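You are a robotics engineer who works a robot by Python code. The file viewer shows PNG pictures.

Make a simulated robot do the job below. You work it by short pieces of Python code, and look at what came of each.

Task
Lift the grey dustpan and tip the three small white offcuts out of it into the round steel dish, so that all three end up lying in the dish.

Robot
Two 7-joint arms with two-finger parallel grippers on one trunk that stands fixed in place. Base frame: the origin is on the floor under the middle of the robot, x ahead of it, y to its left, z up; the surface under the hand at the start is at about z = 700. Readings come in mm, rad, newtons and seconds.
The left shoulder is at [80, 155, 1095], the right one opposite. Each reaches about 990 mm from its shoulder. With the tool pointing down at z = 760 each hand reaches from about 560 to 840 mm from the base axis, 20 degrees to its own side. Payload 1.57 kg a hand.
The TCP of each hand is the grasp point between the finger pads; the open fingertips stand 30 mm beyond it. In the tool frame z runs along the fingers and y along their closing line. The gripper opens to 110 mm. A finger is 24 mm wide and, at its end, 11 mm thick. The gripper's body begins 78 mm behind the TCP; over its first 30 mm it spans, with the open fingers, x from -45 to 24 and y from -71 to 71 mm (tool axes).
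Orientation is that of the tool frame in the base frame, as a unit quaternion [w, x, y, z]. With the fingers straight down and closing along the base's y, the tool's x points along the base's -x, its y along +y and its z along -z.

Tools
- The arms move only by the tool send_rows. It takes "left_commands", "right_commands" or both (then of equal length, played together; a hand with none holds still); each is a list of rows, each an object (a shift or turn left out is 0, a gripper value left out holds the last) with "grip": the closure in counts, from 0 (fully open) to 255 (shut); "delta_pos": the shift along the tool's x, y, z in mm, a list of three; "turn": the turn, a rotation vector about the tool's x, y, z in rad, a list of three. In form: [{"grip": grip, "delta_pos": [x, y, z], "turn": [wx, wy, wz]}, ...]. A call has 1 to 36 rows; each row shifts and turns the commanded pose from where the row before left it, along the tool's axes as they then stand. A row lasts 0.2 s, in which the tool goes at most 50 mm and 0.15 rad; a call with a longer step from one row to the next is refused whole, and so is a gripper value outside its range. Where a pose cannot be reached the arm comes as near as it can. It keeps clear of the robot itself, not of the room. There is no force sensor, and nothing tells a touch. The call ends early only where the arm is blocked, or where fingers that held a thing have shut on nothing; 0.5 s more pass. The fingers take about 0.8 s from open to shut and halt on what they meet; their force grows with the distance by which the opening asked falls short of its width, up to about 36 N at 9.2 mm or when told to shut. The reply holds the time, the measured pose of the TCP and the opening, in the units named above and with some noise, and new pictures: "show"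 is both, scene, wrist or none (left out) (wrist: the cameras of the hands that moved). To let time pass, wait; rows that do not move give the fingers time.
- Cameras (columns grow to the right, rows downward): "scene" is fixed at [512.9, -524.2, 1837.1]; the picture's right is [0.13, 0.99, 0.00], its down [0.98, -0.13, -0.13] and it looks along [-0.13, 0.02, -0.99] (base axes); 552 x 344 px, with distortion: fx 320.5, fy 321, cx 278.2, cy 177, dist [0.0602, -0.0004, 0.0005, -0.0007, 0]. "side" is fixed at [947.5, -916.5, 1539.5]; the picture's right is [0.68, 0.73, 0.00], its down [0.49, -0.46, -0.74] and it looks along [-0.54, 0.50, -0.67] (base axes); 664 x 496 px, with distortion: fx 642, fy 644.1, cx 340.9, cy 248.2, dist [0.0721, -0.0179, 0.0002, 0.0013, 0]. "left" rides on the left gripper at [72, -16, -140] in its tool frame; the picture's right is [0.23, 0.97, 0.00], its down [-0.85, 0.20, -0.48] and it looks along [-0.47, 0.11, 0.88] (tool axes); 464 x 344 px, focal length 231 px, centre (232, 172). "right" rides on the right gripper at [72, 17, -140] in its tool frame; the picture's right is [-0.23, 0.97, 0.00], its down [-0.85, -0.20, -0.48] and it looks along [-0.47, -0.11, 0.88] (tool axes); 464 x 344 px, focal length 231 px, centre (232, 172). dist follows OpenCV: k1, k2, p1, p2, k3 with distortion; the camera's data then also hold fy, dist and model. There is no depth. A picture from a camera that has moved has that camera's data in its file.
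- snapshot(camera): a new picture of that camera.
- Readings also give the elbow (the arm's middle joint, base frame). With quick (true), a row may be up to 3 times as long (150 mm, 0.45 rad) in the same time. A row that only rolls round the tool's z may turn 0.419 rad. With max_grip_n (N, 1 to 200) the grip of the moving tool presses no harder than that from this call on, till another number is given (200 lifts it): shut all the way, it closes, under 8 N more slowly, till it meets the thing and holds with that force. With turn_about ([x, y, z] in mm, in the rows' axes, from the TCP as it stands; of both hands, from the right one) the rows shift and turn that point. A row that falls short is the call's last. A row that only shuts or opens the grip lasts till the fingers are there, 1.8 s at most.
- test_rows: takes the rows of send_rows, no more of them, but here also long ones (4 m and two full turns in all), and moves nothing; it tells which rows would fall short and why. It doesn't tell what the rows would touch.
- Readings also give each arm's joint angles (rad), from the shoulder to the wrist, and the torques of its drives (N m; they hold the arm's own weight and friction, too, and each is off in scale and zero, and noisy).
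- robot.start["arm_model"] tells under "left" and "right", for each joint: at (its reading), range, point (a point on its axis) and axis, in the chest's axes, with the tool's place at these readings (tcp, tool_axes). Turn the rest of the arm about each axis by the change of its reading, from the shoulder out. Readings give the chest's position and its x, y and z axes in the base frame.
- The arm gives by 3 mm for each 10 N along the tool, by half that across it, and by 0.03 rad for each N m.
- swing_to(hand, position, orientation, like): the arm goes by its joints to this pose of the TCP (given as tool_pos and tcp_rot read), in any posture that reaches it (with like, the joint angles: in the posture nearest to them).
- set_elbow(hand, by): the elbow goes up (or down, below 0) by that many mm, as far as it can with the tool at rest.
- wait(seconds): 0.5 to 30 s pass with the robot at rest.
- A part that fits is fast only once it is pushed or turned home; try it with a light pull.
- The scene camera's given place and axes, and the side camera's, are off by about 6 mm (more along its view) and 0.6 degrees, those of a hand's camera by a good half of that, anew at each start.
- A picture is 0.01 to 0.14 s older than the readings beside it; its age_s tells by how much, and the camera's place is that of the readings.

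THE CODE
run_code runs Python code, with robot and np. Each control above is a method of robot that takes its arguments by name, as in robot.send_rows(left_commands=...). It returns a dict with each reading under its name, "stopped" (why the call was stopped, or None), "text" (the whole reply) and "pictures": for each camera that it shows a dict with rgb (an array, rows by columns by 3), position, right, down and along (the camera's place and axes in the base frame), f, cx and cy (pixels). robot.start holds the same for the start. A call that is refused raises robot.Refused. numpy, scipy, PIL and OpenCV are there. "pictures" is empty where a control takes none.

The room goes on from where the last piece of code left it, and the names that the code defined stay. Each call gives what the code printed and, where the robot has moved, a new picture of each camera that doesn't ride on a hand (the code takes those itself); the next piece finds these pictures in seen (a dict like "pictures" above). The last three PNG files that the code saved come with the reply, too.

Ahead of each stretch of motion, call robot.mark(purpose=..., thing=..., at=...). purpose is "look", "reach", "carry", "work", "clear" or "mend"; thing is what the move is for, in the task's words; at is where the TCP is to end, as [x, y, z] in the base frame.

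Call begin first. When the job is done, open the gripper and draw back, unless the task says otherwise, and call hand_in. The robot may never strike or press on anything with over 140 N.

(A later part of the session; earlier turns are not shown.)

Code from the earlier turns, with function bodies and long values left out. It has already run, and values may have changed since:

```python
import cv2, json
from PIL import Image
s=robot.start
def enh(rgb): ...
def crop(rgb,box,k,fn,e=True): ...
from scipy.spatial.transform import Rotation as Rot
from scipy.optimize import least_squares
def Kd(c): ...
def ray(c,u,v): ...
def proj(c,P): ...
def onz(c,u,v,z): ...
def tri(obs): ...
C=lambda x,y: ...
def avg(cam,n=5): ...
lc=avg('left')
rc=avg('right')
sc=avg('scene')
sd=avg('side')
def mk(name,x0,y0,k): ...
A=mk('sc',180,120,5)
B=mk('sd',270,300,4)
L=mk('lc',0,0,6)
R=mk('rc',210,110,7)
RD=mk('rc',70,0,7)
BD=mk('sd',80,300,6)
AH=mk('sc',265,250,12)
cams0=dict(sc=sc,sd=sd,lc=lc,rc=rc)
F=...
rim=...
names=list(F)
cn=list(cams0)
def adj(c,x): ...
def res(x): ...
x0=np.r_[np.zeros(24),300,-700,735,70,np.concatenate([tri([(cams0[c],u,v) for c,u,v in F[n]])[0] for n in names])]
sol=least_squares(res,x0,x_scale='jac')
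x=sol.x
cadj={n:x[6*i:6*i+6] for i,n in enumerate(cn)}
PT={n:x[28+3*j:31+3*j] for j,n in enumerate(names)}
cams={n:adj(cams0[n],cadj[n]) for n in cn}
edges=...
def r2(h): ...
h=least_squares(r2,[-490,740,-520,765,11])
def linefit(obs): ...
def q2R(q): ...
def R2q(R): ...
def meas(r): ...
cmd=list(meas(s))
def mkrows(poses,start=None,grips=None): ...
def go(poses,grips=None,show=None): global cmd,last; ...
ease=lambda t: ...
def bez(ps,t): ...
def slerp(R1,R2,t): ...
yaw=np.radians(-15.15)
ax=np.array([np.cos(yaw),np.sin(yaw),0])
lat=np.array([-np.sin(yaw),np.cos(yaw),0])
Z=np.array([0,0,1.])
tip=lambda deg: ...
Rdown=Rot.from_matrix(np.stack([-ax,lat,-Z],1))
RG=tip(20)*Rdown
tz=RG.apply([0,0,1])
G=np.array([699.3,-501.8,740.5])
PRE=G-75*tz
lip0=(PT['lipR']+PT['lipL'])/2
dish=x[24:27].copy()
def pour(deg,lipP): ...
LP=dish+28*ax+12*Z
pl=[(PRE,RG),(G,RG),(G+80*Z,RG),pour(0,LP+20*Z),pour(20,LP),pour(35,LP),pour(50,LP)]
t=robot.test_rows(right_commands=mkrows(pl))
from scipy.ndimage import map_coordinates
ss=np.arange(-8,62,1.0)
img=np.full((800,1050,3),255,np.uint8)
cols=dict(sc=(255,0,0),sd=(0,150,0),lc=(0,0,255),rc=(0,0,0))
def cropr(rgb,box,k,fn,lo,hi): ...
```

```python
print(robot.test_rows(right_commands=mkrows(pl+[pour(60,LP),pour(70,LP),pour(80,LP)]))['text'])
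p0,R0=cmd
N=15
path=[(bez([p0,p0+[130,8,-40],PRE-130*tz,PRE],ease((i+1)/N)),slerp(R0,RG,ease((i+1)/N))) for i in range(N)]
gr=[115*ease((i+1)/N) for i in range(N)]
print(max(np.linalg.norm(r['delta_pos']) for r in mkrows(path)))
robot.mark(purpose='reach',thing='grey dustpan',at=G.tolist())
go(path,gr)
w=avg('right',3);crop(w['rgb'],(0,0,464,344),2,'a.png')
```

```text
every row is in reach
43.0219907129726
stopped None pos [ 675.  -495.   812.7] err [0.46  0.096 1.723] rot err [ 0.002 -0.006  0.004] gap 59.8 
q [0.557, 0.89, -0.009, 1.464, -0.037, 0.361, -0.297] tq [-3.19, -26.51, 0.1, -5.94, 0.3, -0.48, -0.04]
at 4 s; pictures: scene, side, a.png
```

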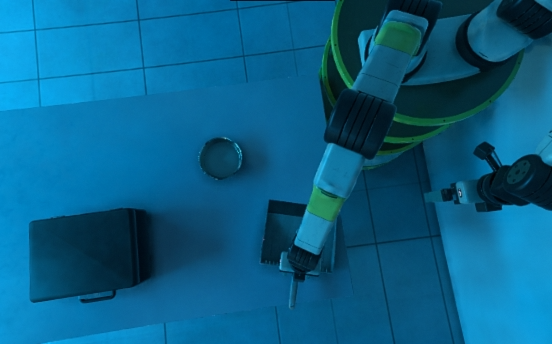

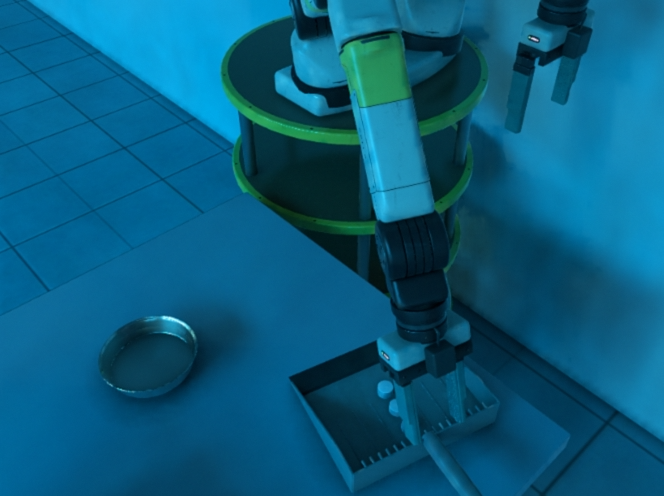

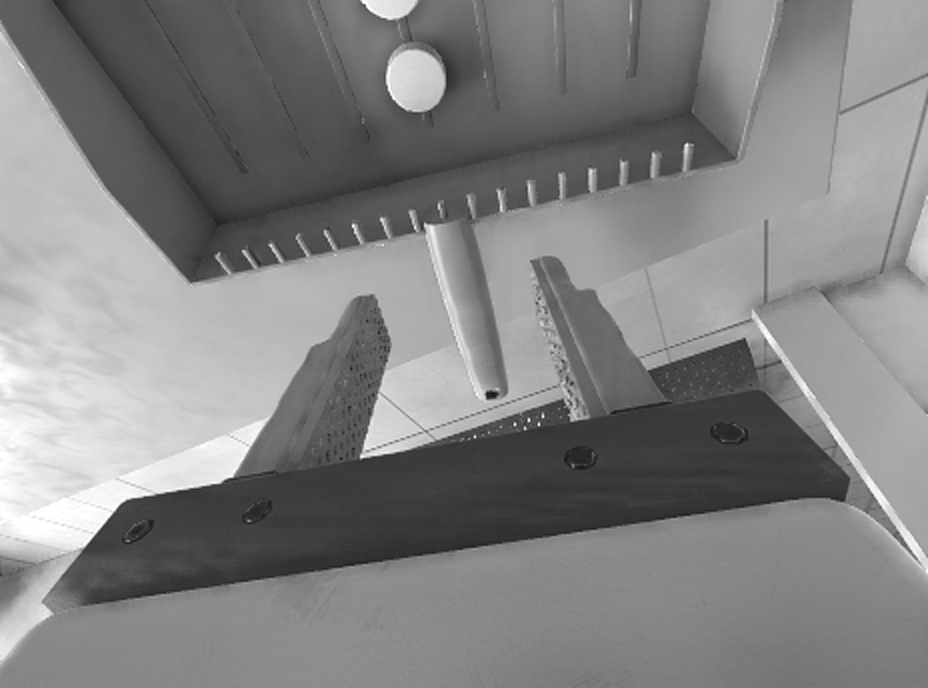

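```python
W=mk('w',0,0,2)
# carry the hand camera's correction (tool frame) to this pose
Rs=meas(s)[1]
def wadj(c,Rt):
    D=Rt*Rs.inv();return adj(c,np.r_[D.apply(cadj['rc'][:3]),D.apply(cadj['rc'][3:])])
for nm,cc in (('raw',w),('adj',wadj(w,meas(last)[1]))):
    cams['w']=cc
    print(nm,[(n,(proj(cc,PT[n])[0]*2+.5).round(1)) for n in ('backR','backL','o3','hole')])
    for n,o in (('backR',W(190,283)),('backL',W(741,161)),('o3',W(415,80)),('hole',W(491,394))):
        print(n,tri([(cams[c],u,v) for c,u,v in F[n]+[o]]))
    pm,Rm=meas(last)
    print('tips',(proj(cc,[pm+Rm.apply([a,b,30]) for a in (12,-12) for b in(-30,30)])*2+.5).round(1).tolist())
    e0=edges;edges=e0+[W(426,228),W(445,300),W(470,380),W(469,222),W(490,300),W(506,378)]*2
    h=least_squares(r2,[-490,740,-520,765,11]);print(h.x,h.fun.round(1));edges=e0
AM=s['arm_model']['right'];CP=np.array(s['chest position']);CA=np.array(s['chest axes']).T
def fk(q):
    Rr=np.eye(3);t=np.zeros(3);pts=[]
    for qi,a0,pt,axx in zip(q,AM['at'],AM['point'],AM['axis']):
        pt=np.array(pt);Ri=Rot.from_rotvec(np.array(axx)*(qi-a0)).as_matrix();pts.append(CP+CA@(Rr@pt+t))
        t=t+Rr@(pt-Ri@pt);Rr=Rr@Ri
    return CP+CA@(Rr@AM['tcp']+t),Rot.from_matrix(CA@Rr@np.array(AM['tool_axes']).T),pts
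def ik(q,p,Rt):
    q0=np.array(q)
    def r(q):
        a,b,_=fk(q);return np.r_[(a-p)/100,(b*Rt.inv()).as_rotvec()*3,0.02*(q-q0)]
    return least_squares(r,q0).x
q=last['right_joint angles'];print(fk(q)[0])
for P in pl[1:4]+[pour(d,LP) for d in range(10,71,10)]:
    q=ik(q,*P);print(q.round(2),fk(q)[2][3].round(),fk(q)[2][5].round())
```

```text
raw [('backR', array([193.9, 274.2])), ('backL', array([736.8, 145.6])), ('o3', array([416.1,  73.5])), ('hole', array([491.5, 384.2]))]
backR (array([ 640.5, -610.4,  746.1]), [np.float64(1.7), np.float64(0.9), np.float64(1.9), np.float64(2.3)])
backL (array([ 705.3, -377.3,  745.2]), [np.float64(1.3), np.float64(1.0), np.float64(2.6), np.float64(3.9)])
o3 (array([ 628.8, -482.7,  708.6]), [np.float64(0.2), np.float64(0.6), np.float64(0.8), np.float64(0.7), np.float64(1.7)])
hole (array([ 784. , -525.6,  755.8]), [np.float64(0.9), np.float64(3.2), np.float64(3.1)])
tips [[380.0, 289.8], [531.7, 255.8], [398.1, 342.3], [541.3, 312.3]]
[-494.358  736.778 -525.263  744.504   11.085] [ 0.4 -0.7 -1.8 -1.   1.2  1.  -0.   0.5 -0.4  1.8  1.8  1.4 -1.  -0.3 -0.8  1.4  0.4  0.2 -0.4  1.1  1.1 -2.1 -0.5 -1.3 -0.4  1.1  1.1 -2.1 -0.5
 -1.3]
adj [('backR', array([186. , 274.6])), ('backL', array([732.1, 147.1])), ('o3', array([410.1,  73.3])), ('hole', array([486.7, 385.6]))]
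backR (array([ 641.2, -610. ,  744.9]), [np.float64(1.3), np.float64(0.4), np.float64(1.9), np.float64(2.7)])
backL (array([ 705.1, -376.9,  745.6]), [np.float64(1.3), np.float64(1.5), np.float64(2.6), np.float64(4.1)])
o3 (array([ 629.1, -482.3,  708.5]), [np.float64(0.4), np.float64(0.9), np.float64(1.0), np.float64(0.3), np.float64(2.3)])
hole (array([ 784. , -524.4,  756. ]), [np.float64(0.8), np.float64(3.0), np.float64(2.5)])
tips [[372.9, 291.0], [525.6, 257.3], [391.3, 343.9], [535.4, 314.0]]
[-493.408  736.37  -523.729  743.799   11.066] [ 1.3  0.5 -0.4 -1.9  0.1 -0.4  1.   1.7  1.1  0.8  0.5 -0.1 -0.3  0.6  0.2  0.7 -0.5 -0.8 -2.  -0.4 -0.4 -0.5  1.   0.2 -2.  -0.4 -0.4 -0.5  1.
  0.2]
[ 671.364 -494.936  815.843]
[ 0.55  1.09 -0.02  1.27 -0.04  0.36 -0.29] [ 390. -369. 1209.] [ 619. -480.  969.]
[ 0.53  0.94 -0.02  1.32 -0.04  0.46 -0.28] [ 372. -359. 1265.] [ 619. -480. 1049.]
[ 1.07  1.11  0.15  0.86  0.04  0.79 -0.82] [ 260. -495. 1183.] [ 451. -752. 1043.]
[ 1.22  1.    0.32  1.11  0.1   0.56 -0.97] [ 211. -505. 1221.] [ 403. -739. 1046.]
[ 1.44  0.94  0.56  1.32  0.16  0.39 -1.14] [ 144. -514. 1246.] [ 352. -725. 1060.]
[ 1.7   0.96  0.86  1.48  0.17  0.27 -1.3 ] [  66. -521. 1243.] [ 299. -711. 1065.]
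[ 1.94  1.07  1.13  1.62  0.14  0.19 -1.44] [ -15. -520. 1212.] [ 246. -697. 1061.]
[ 2.13  1.24  1.33  1.72  0.08  0.17 -1.56] [ -87. -508. 1158.] [ 195. -683. 1047.]
[ 2.27  1.44  1.48  1.79  0.04  0.2  -1.68] [-141. -483. 1091.] [ 147. -670. 1023.]
[ 2.37  1.64  1.58  1.83  0.    0.28 -1.79] [-175. -448. 1021.] [ 103. -658.  992.]
at 4 s; pictures: none, as the robot has not moved
```

```python
N=6
path=[(PRE+(G-PRE)*ease((i+1)/N),RG) for i in range(N)]+[(G,RG)]
robot.mark(purpose='reach',thing='grey dustpan',at=G.tolist())
go(path,[115]*N+[255])
wg=avg('right',3);crop(wg['rgb'],(0,0,464,344),2,'a.png');Gm=meas(last)
sdg=avg('side',2);crop(sdg['rgb'],(270,300,530,496),4,'b.png')
```

```text
stopped None pos [ 699.4 -501.5  743.3] err [0.1 0.3 2.8] rot err [-0.001 -0.004  0.002] gap 21.9 
q [0.555, 1.073, -0.014, 1.293, -0.038, 0.351, -0.291] tq [-4.33, -27.26, -0.51, -5.5, 0.22, -0.4, 0.05]
at 7 s; pictures: scene, side, a.png, b.png
```

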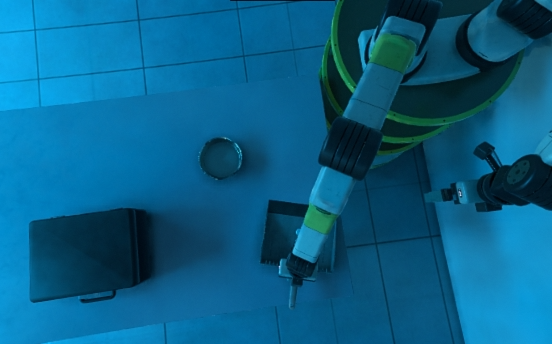

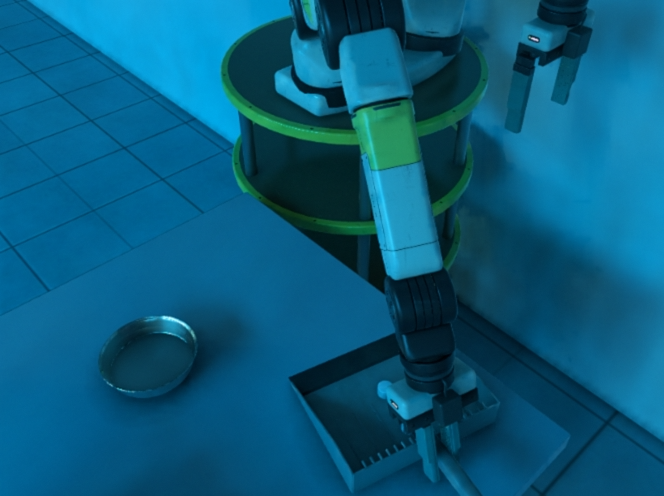

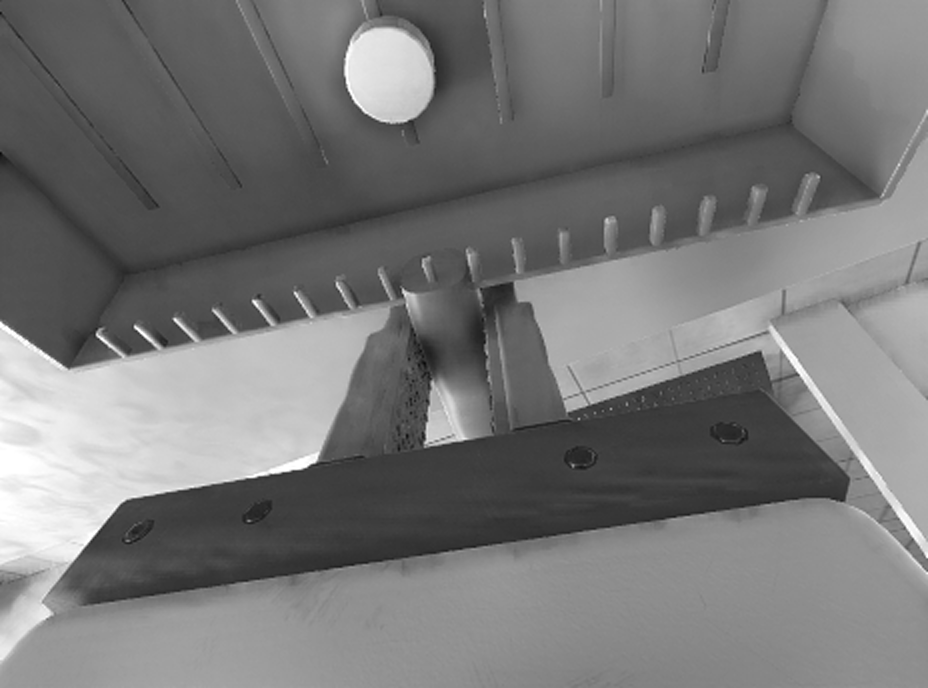

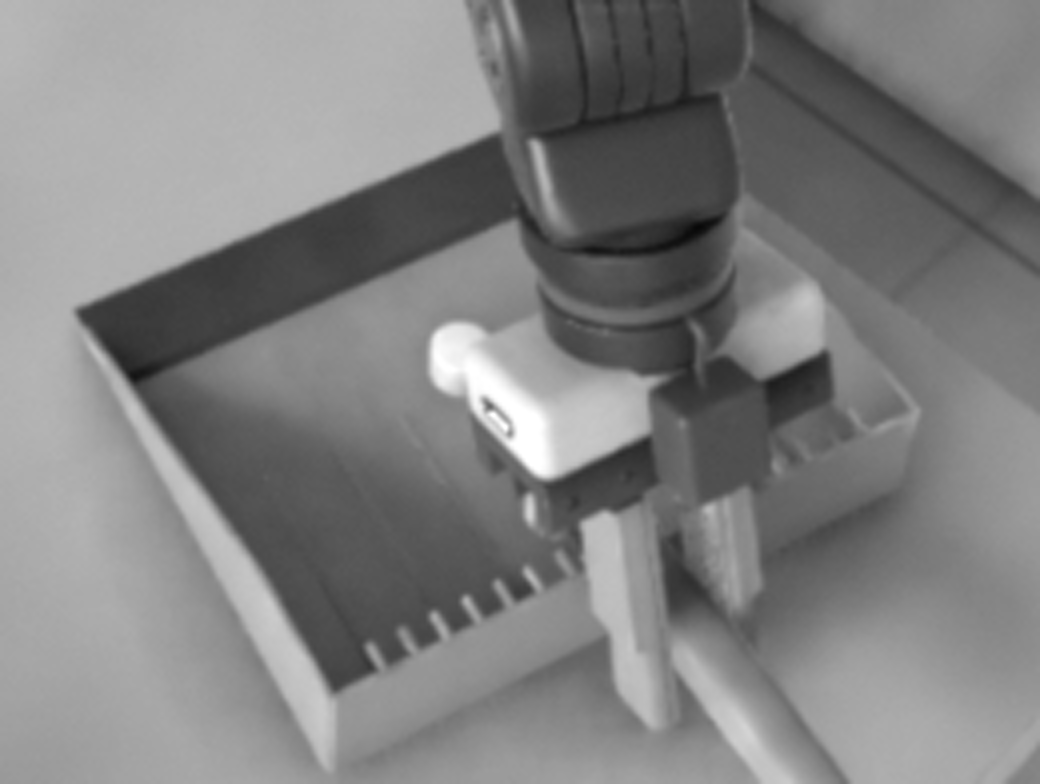

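```python
UP=G+np.array([-8,-12,85.])
N=8
path=[(bez([G,G+55*Z,UP],ease((i+1)/N)),RG) for i in range(N)]
robot.mark(purpose='carry',thing='grey dustpan',at=UP.tolist())
go(path)
w1=avg('right',3);crop(w1['rgb'],(0,0,464,344),2,'a.png')
def held(P,r=None):
    p,Rm=meas(r or last);return p+(Rm*Gm[1].inv()).apply(np.array(P)-Gm[0])
def overlay(cam,box,k,fn,pts):
    c=avg({'sd':'side','sc':'scene'}[cam],3);crop(c['rgb'],box,k,fn)
    im=np.array(Image.open(fn).convert('RGB'))
    for u,v in proj(cams[cam],pts): cv2.circle(im,(int((u-box[0]+.5)*k),int((v-box[1]+.5)*k)),3,(255,0,0),-1)
    Image.fromarray(im).save(fn)
corn=[PT[n] for n in('lipR','lipL','backR','backL')]
overlay('sd',(250,250,530,496),4,'b.png',held(corn))
```

```text
stopped None pos [ 692.1 -513.2  826.2] err [0.8 0.6 0.7] rot err [-0.003 -0.001  0.001] gap 21.5 
q [0.56, 0.911, -0.009, 1.353, -0.038, 0.454, -0.3] tq [-3.59, -28.18, 0.29, -7.17, 0.27, -0.45, -0.06]
at 9 s; pictures: scene, side, a.png, b.png
```

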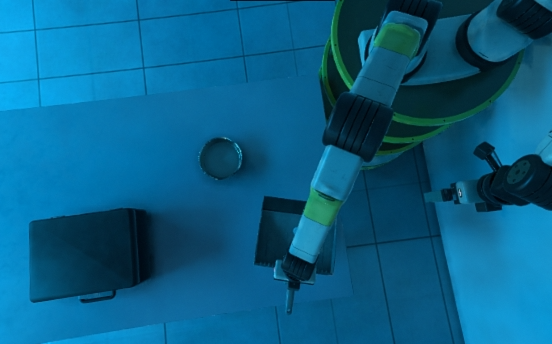

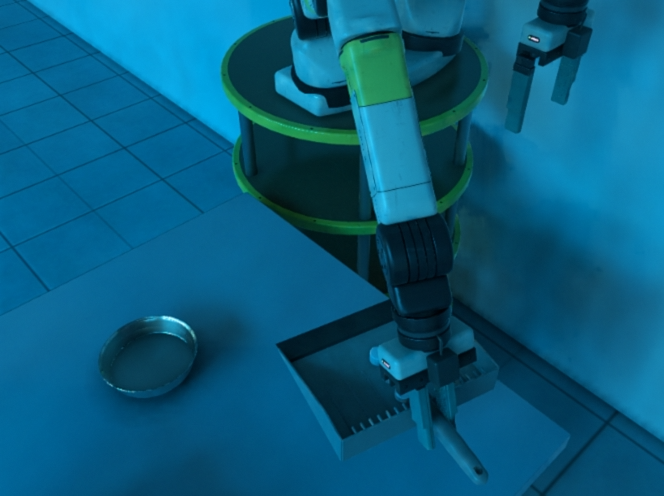

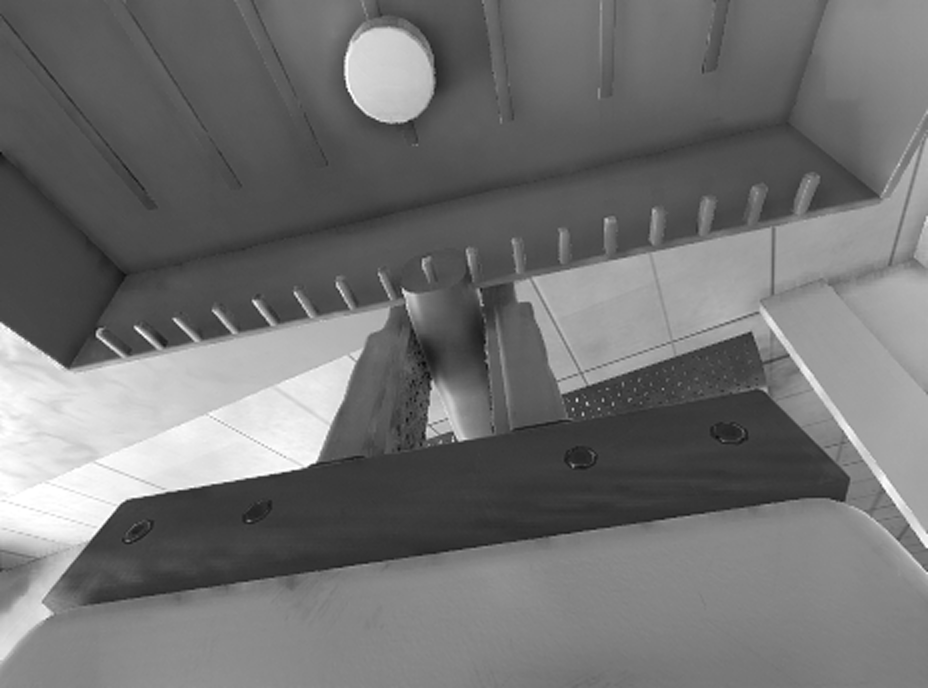

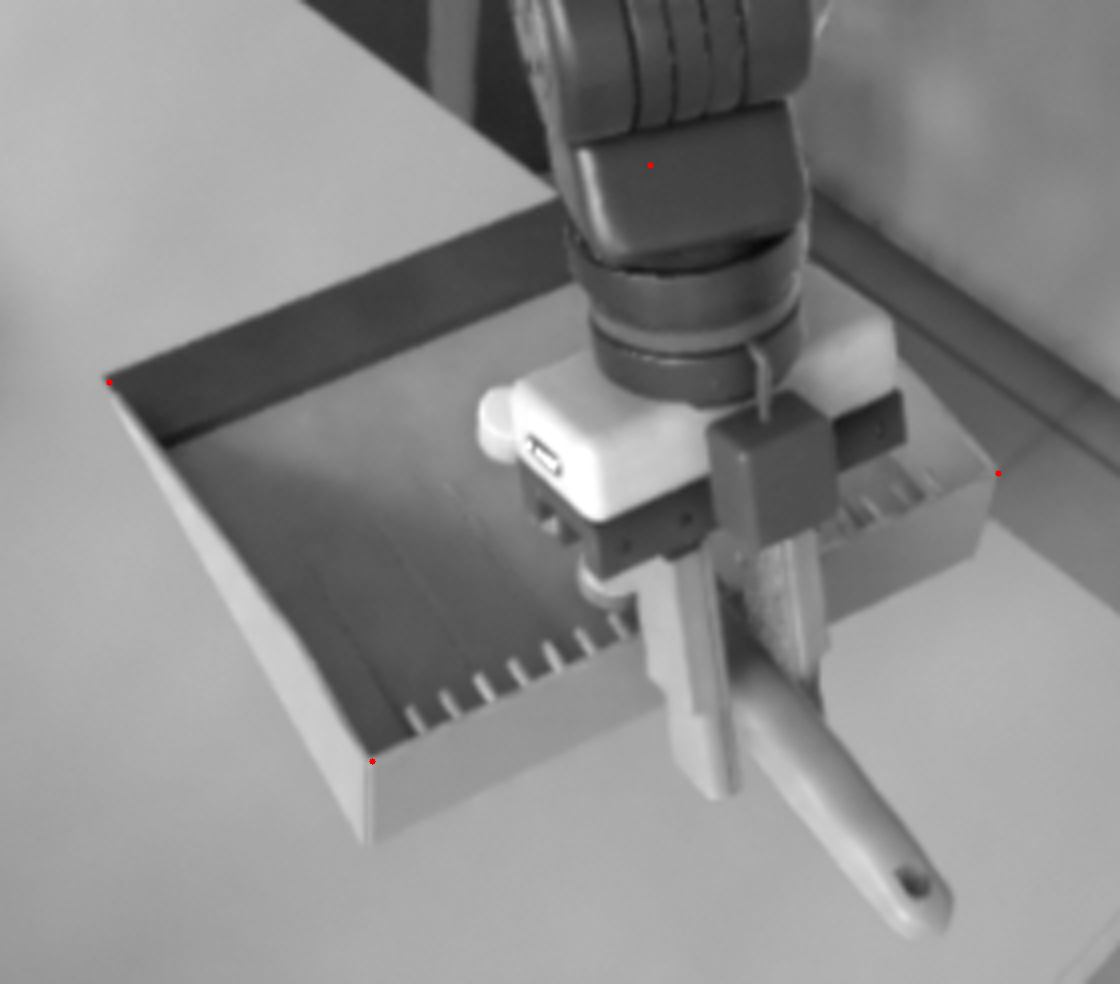

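```python
def pour(deg,lipP): return (lipP+tip(deg).apply(Gm[0]-lip0),tip(deg)*RG)
LP=dish+24*ax+11*Z
l0=lip0+UP-Gm[0]
N=16;path=[]
for i in range(N):
    t=ease((i+1)/N);d=8*ease(np.clip(((i+1)/N-.55)/.45,0,1))
    path.append(pour(d,bez([l0,l0+[-40,-85,8],LP+[40,60,36],LP],t)))
robot.mark(purpose='carry',thing='grey dustpan',at=path[-1][0].tolist())
go(path)
w1=avg('right',3);crop(w1['rgb'],(0,0,464,344),2,'a.png')
circ=[dish+74*np.array([np.cos(a),np.sin(a),0]) for a in np.linspace(0,6.28,16)]
pts=np.r_[held(corn+[lip0]),circ,[dish]]
print(held(lip0),LP)
overlay('sd',(40,220,380,490),3,'b.png',pts);overlay('sc',(150,110,300,280),6,'c.png',pts)
```

```text
stopped None pos [ 520.3 -769.3  831.7] err [1.37  1.048 2.382] rot err [-0.001 -0.     0.004] gap 21.5 
q [1.213, 1.002, 0.314, 1.108, 0.052, 0.581, -0.918] tq [-1.45, -30.11, 2.69, -7.6, 0.52, -0.3, -0.12]
[ 295.718 -708.354  752.224] [ 294.753 -708.936  749.062]
at 13 s; pictures: scene, side, a.png, b.png, c.png
```

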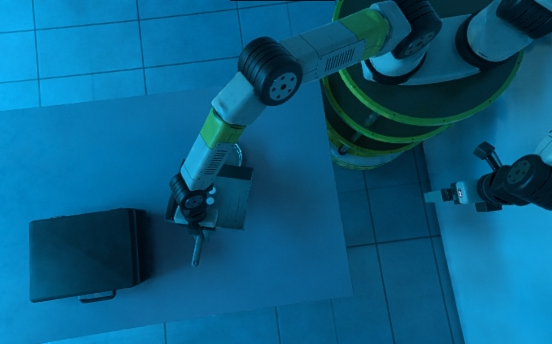

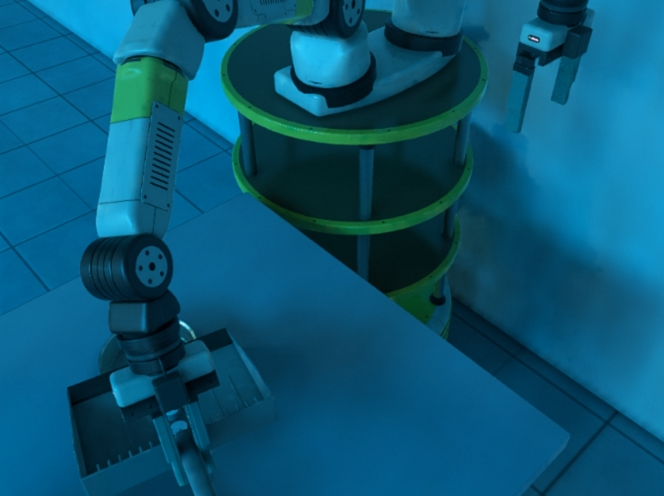

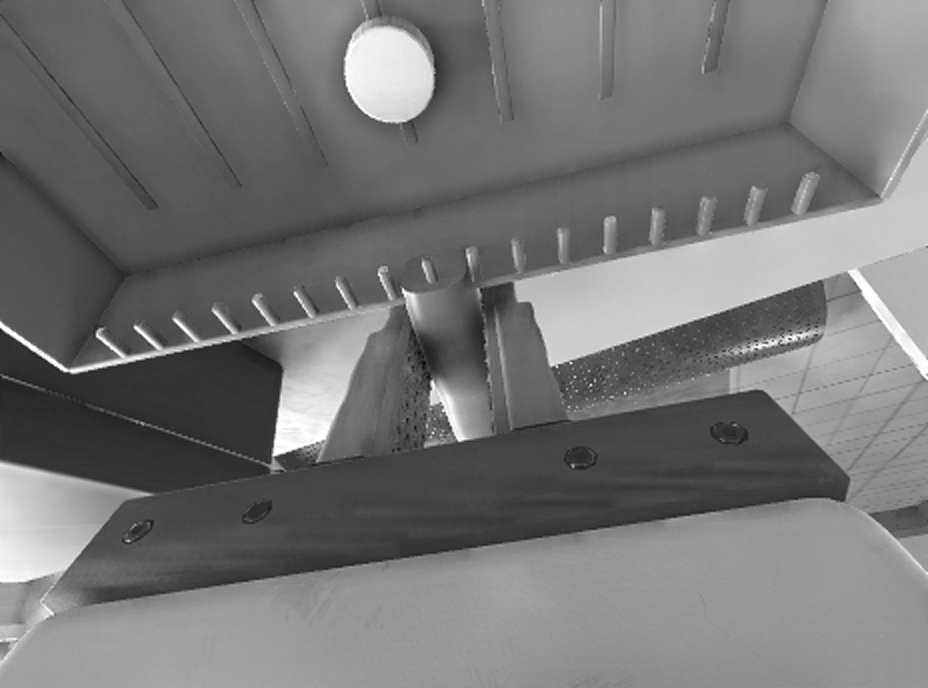

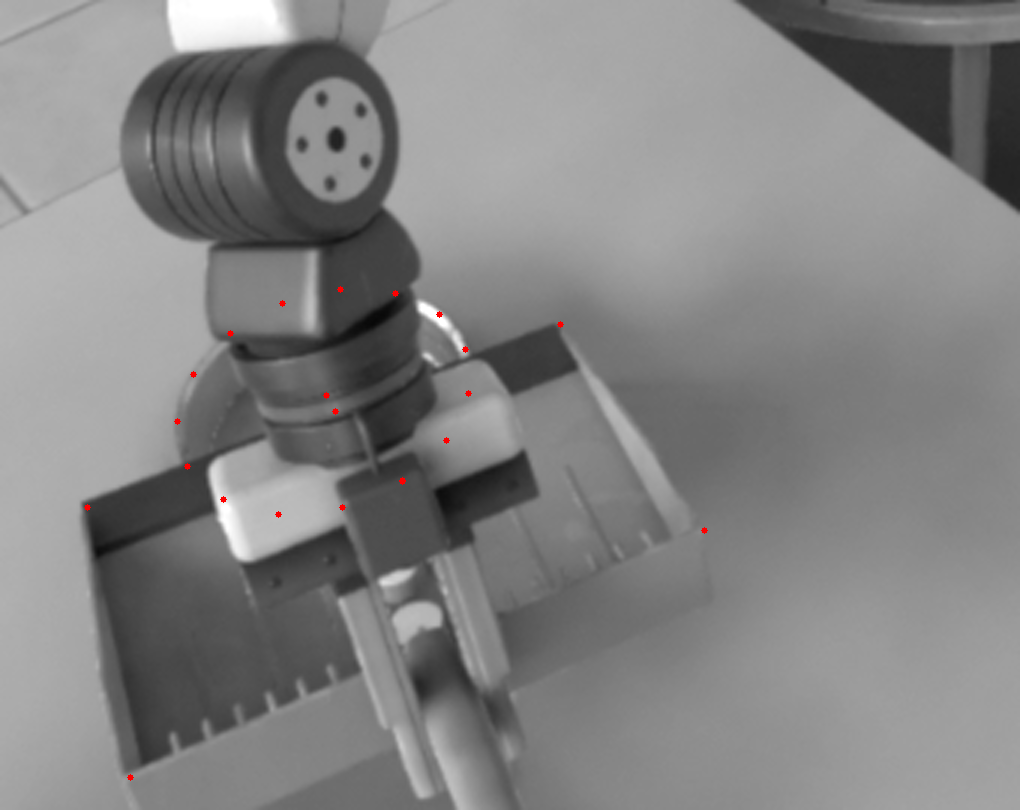

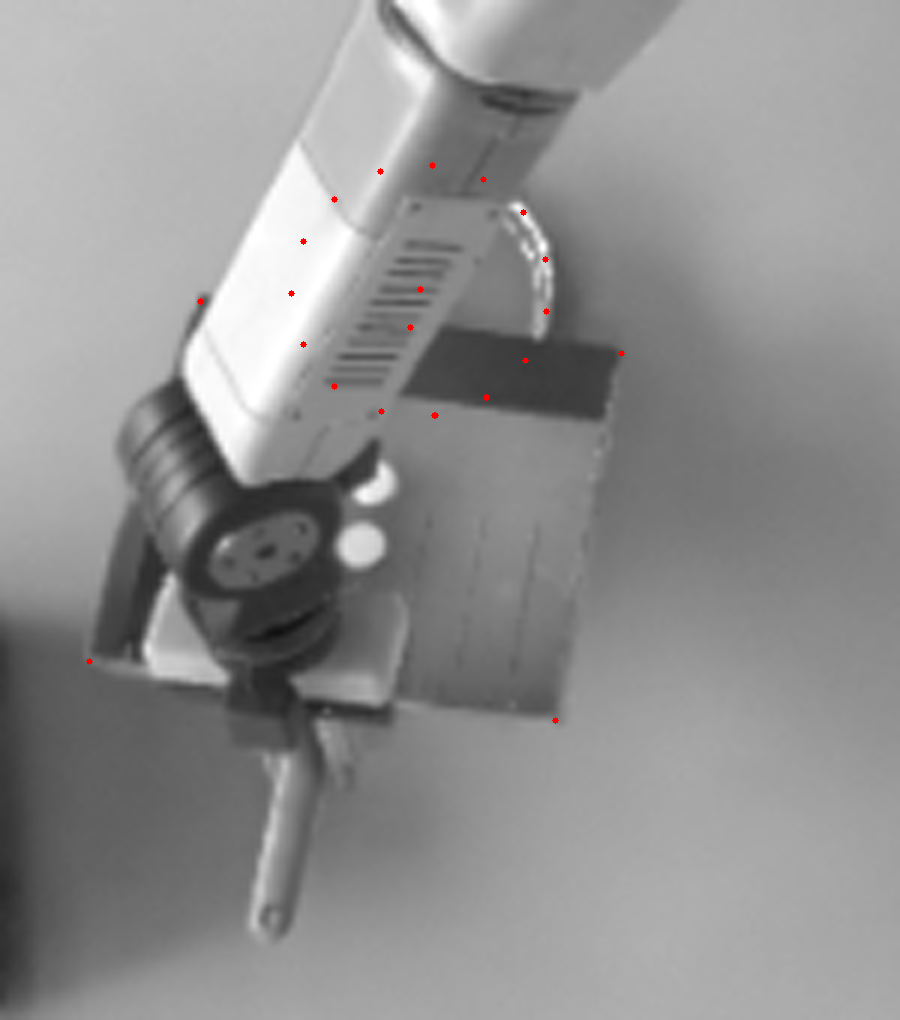

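```python
LP2=dish+28*ax+8*Z
N=22
v=np.r_[.4,.9,1.3,1.4,1.4,1.3,1.2,1.1,np.ones(11),.8,.55,.25];ts=np.cumsum(v)/v.sum()
path=[pour(8+28*t,LP+(LP2-LP)*min(1,t*2.5)) for t in ts]
print(robot.test_rows(right_commands=mkrows(path))['text'])
robot.mark(purpose='work',thing='three small white offcuts',at=path[-1][0].tolist())
go(path)
w1=avg('right',3);crop(w1['rgb'],(0,0,464,344),2,'a.png')
pts=np.r_[held(corn+[lip0]),circ,[dish]]
print(held(lip0),LP2)
overlay('sd',(40,200,380,470),3,'b.png',pts);overlay('sc',(150,100,300,270),6,'c.png',pts)
```

```text
every row is in reach
stopped None pos [ 460.4 -753.8  926.9] err [0.239 0.636 0.854] rot err [ 0.003 -0.002 -0.002] gap 21.5 
q [1.868, 1.014, 1.037, 1.59, 0.173, 0.209, -1.41] tq [0.47, -24.51, 8.41, -4.3, 0.49, -0.21, -0.11]
[ 298.697 -707.962  747.404] [ 298.614 -709.981  746.062]
at 17 s; pictures: scene, side, a.png, b.png, c.png
```

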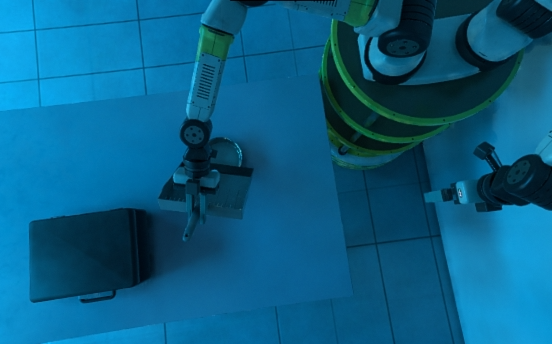

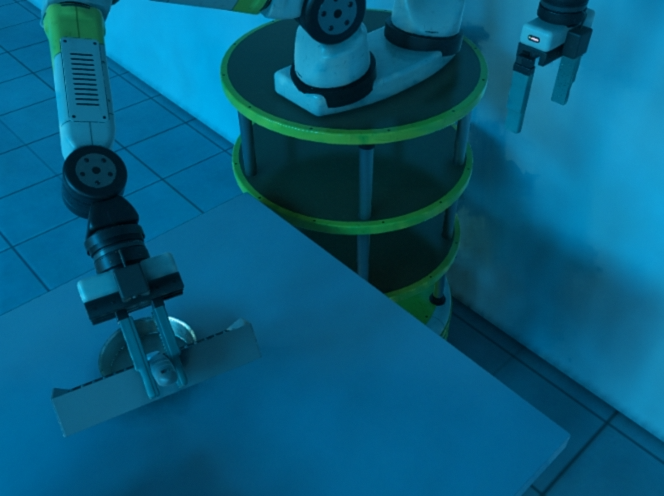

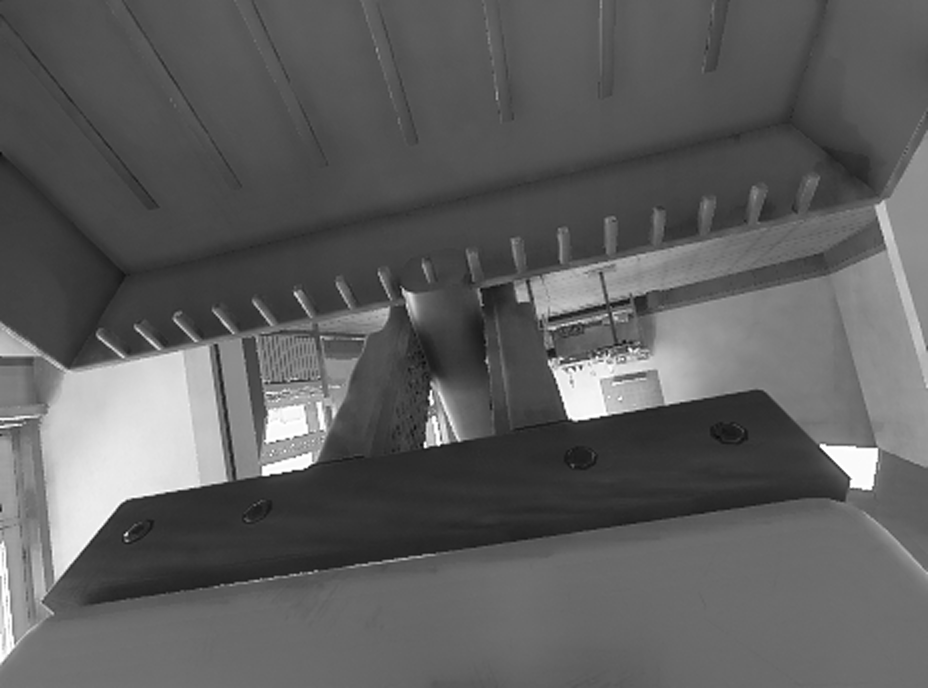

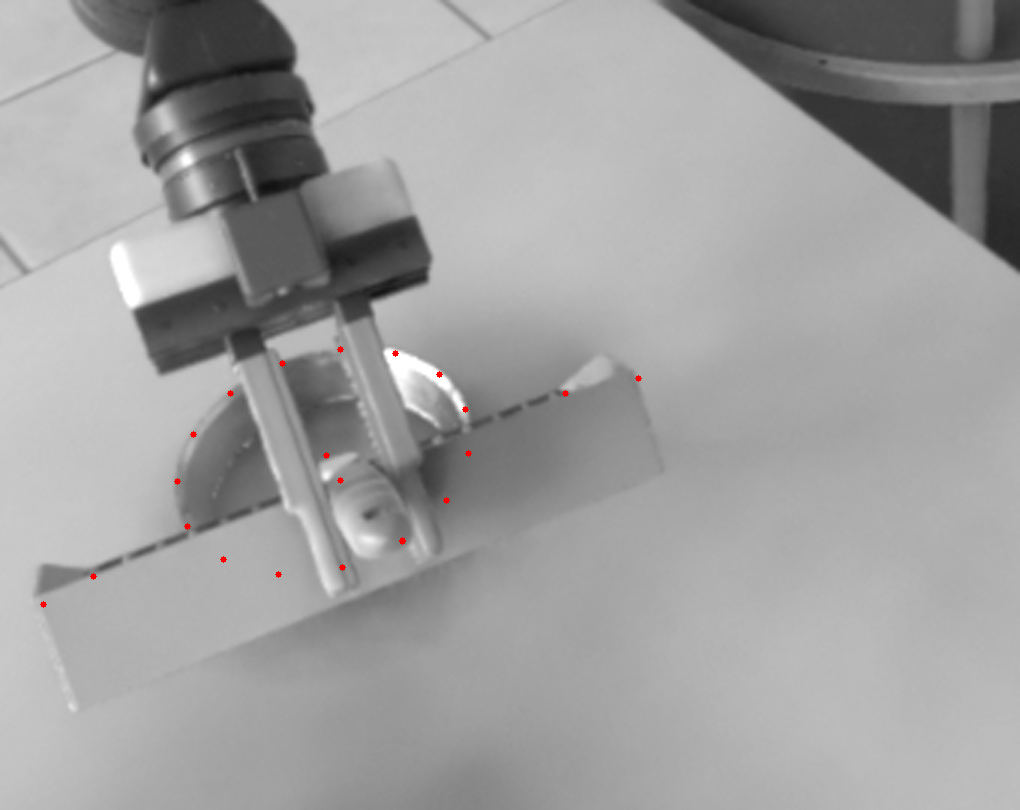

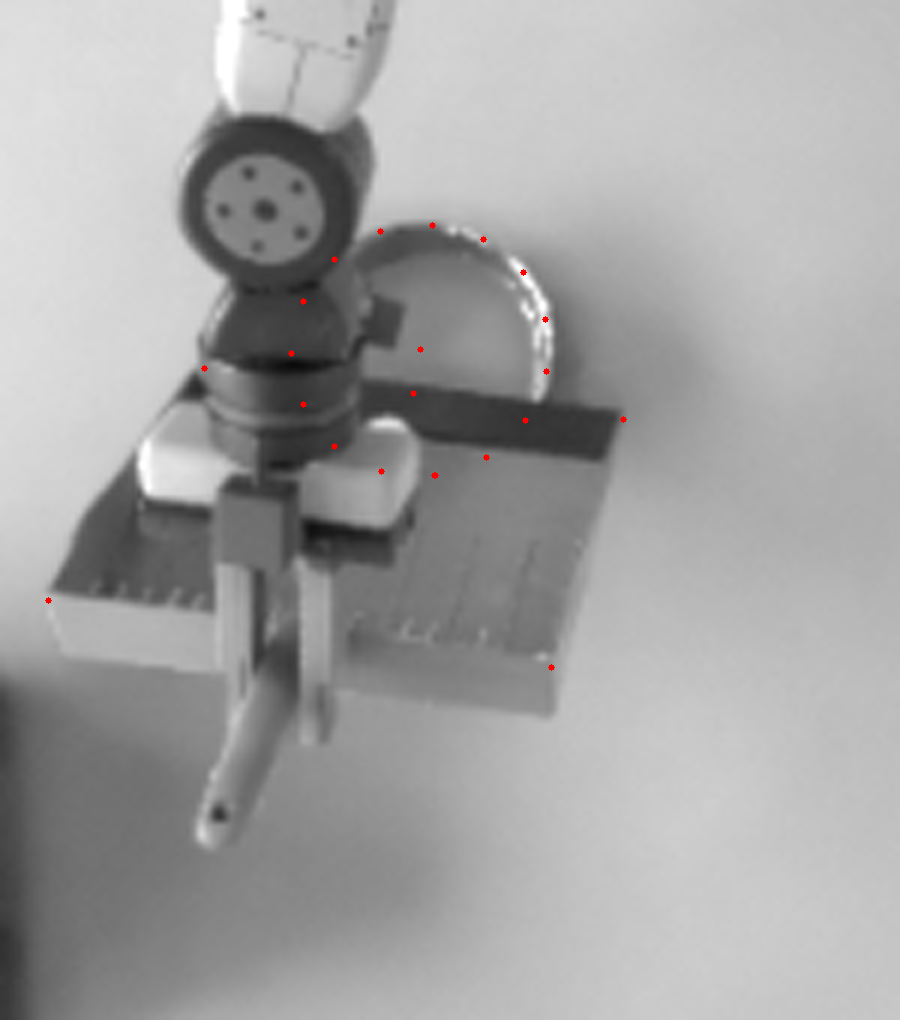

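```python
def pour2(deg,yw,off=28,h=8):
    p,Rr=pour(deg,dish+off*ax+h*Z);Y=Rot.from_rotvec(Z*np.radians(yw));return dish+Y.apply(p-dish),Y*Rr
for k in (0,-0.3,-0.5,-0.7):
    q=last['right_joint angles'];print(k)
    for d in range(38,87,2):
        q=ik(q,*pour2(d,k*(d-36)))
        if d%12==2: print(d,q.round(2),fk(q)[2][3].round(),fk(q)[2][5].round())
c=avg('scene',6);crop(c['rgb'],(190,150,240,200),16,'a.png')
c=avg('side',6);crop(c['rgb'],(120,320,190,390),12,'b.png')
for d in (60,75,85):
    p,Rr=pour2(d,0);print(d,p,p+Rr.apply([72,17,-140]))
```

```text
0
38 [ 1.9   1.05  1.08  1.6   0.16  0.2  -1.44] [  -1. -521. 1220.] [ 255. -699. 1061.]
50 [ 2.13  1.24  1.33  1.72  0.11  0.17 -1.59] [ -88. -507. 1158.] [ 193. -682. 1044.]
62 [ 2.29  1.48  1.49  1.8   0.05  0.21 -1.73] [-151. -475. 1077.] [ 135. -666. 1015.]
74 [ 2.41  1.72  1.6   1.84  0.01  0.33 -1.85] [-184. -430.  993.] [  85. -653.  974.]
86 [ 2.49  1.94  1.66  1.82  0.01  0.51 -1.96] [-190. -382.  919.] [  44. -642.  923.]
-0.3
38 [ 1.9   1.04  1.07  1.6   0.17  0.19 -1.43] [  -0. -521. 1220.] [ 255. -699. 1061.]
50 [ 2.13  1.24  1.33  1.75  0.11  0.08 -1.57] [ -89. -506. 1158.] [ 195. -676. 1044.]
62 [ 2.31  1.51  1.51  1.87  0.01  0.03 -1.68] [-155. -471. 1068.] [ 142. -648. 1015.]
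74 [ 2.44  1.8   1.63  1.96 -0.1   0.05 -1.8 ] [-187. -415.  966.] [  98. -617.  974.]
86 [ 2.54  2.1   1.7   2.01 -0.18  0.16 -1.93] [-181. -344.  868.] [  67. -585.  923.]
-0.5
38 [ 1.9   1.04  1.07  1.6   0.17  0.19 -1.43] [  -0. -521. 1221.] [ 255. -699. 1061.]
50 [ 2.14  1.24  1.33  1.76  0.11  0.02 -1.55] [ -90. -506. 1158.] [ 196. -673. 1044.]
62 [ 2.31  1.52  1.52  1.91 -0.02 -0.1  -1.65] [-156. -470. 1065.] [ 147. -637. 1015.]
74 [ 2.44  1.83  1.63  2.03 -0.19 -0.15 -1.75] [-186. -411.  954.] [ 111. -595.  974.]
86 [ 2.55  2.19  1.69  2.12 -0.36 -0.08 -1.87] [-167. -329.  842.] [  91. -551.  923.]
-0.7
38 [ 1.9   1.04  1.07  1.6   0.17  0.18 -1.43] [  -0. -521. 1221.] [ 255. -698. 1061.]
50 [ 2.14  1.24  1.34  1.77  0.1  -0.03 -1.53] [ -90. -506. 1159.] [ 198. -669. 1044.]
62 [ 2.31  1.52  1.52  1.94 -0.05 -0.23 -1.61] [-156. -470. 1064.] [ 153. -626. 1015.]
74 [ 2.43  1.84  1.61  2.09 -0.28 -0.35 -1.69] [-182. -413.  951.] [ 127. -575.  974.]
86 [ 2.53  2.21  1.64  2.2  -0.57 -0.34 -1.77] [-158. -329.  833.] [ 120. -522.  923.]
60 [ 375.518 -731.519  978.634] [ 234.811 -675.809  932.039]
75 [ 314.789 -715.076  991.379] [ 190.669 -663.857  907.451]
85 [ 273.423 -703.876  990.594] [ 165.323 -656.995  884.813]
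at 17 s; pictures: a.png, b.png
```

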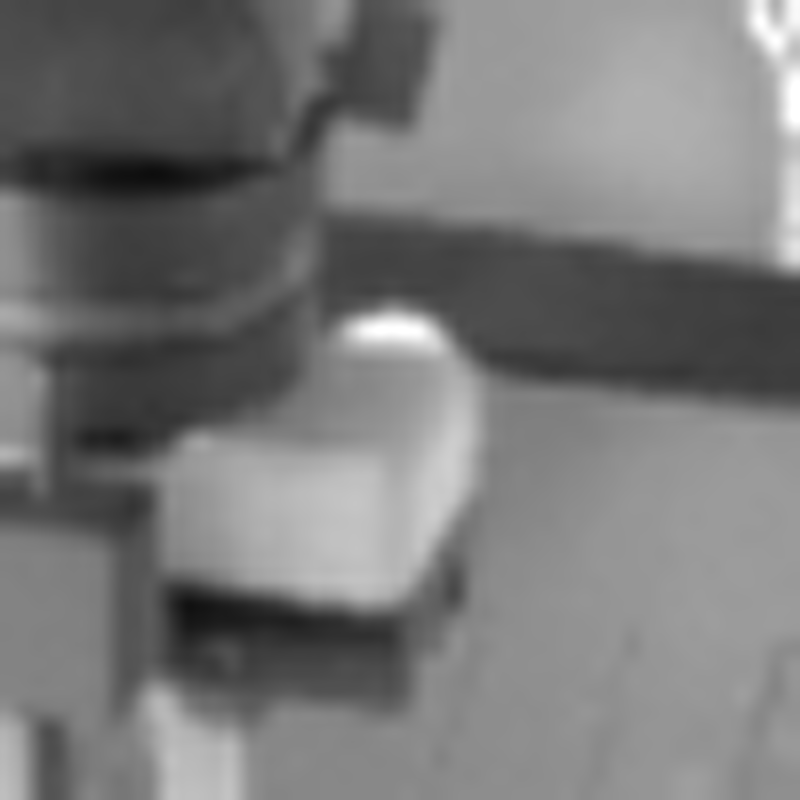

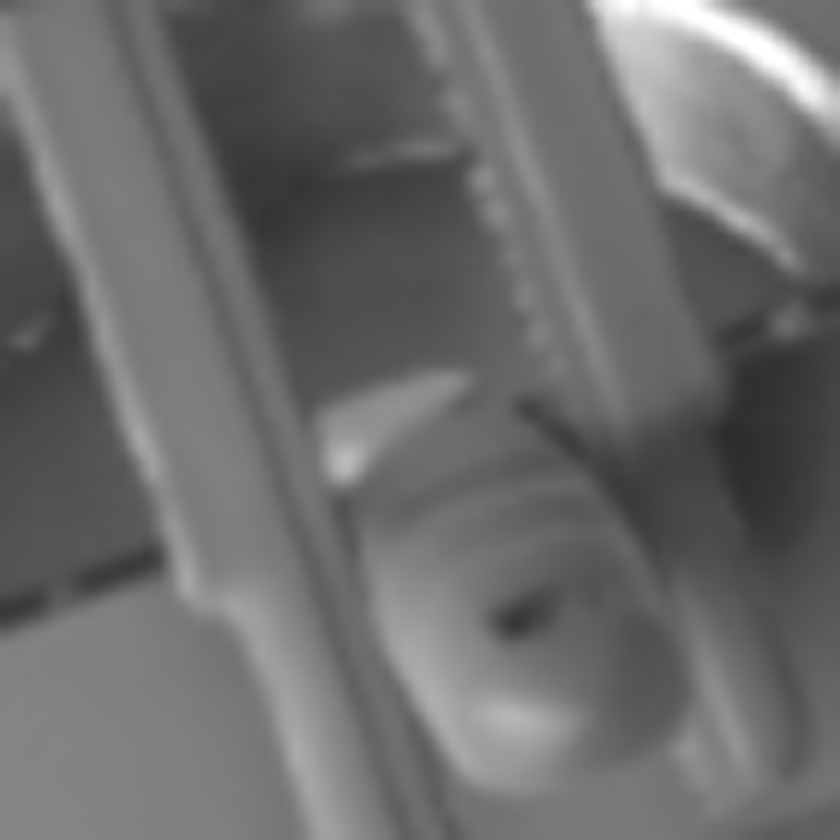

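```python
N=18
v=np.r_[.35,.75,np.ones(13),.8,.55,.25];ts=np.cumsum(v)/v.sum()
path=[pour2(36+22*t,0,28+4*min(1,2*t),8) for t in ts]
print(robot.test_rows(right_commands=mkrows(path))['text'])
robot.mark(purpose='work',thing='three small white offcuts',at=path[-1][0].tolist())
go(path)
pts=np.r_[held(corn+[lip0]),[dish]]
print(held(lip0))
overlay('sd',(20,180,320,450),3,'b.png',pts);overlay('sc',(150,100,280,230),8,'c.png',pts)
```

```text
every row is in reach
stopped None pos [ 386.4 -733.4  977.3] err [-0.766  1.273  1.594] rot err [-0.    -0.005 -0.001] gap 21.5 
q [2.25, 1.405, 1.457, 1.792, 0.056, 0.182, -1.672] tq [1.3, -22.01, 10.82, -0.02, 0.69, 0.23, -0.03]
[ 302.169 -709.096  747.556]
at 21 s; pictures: scene, side, b.png, c.png
```

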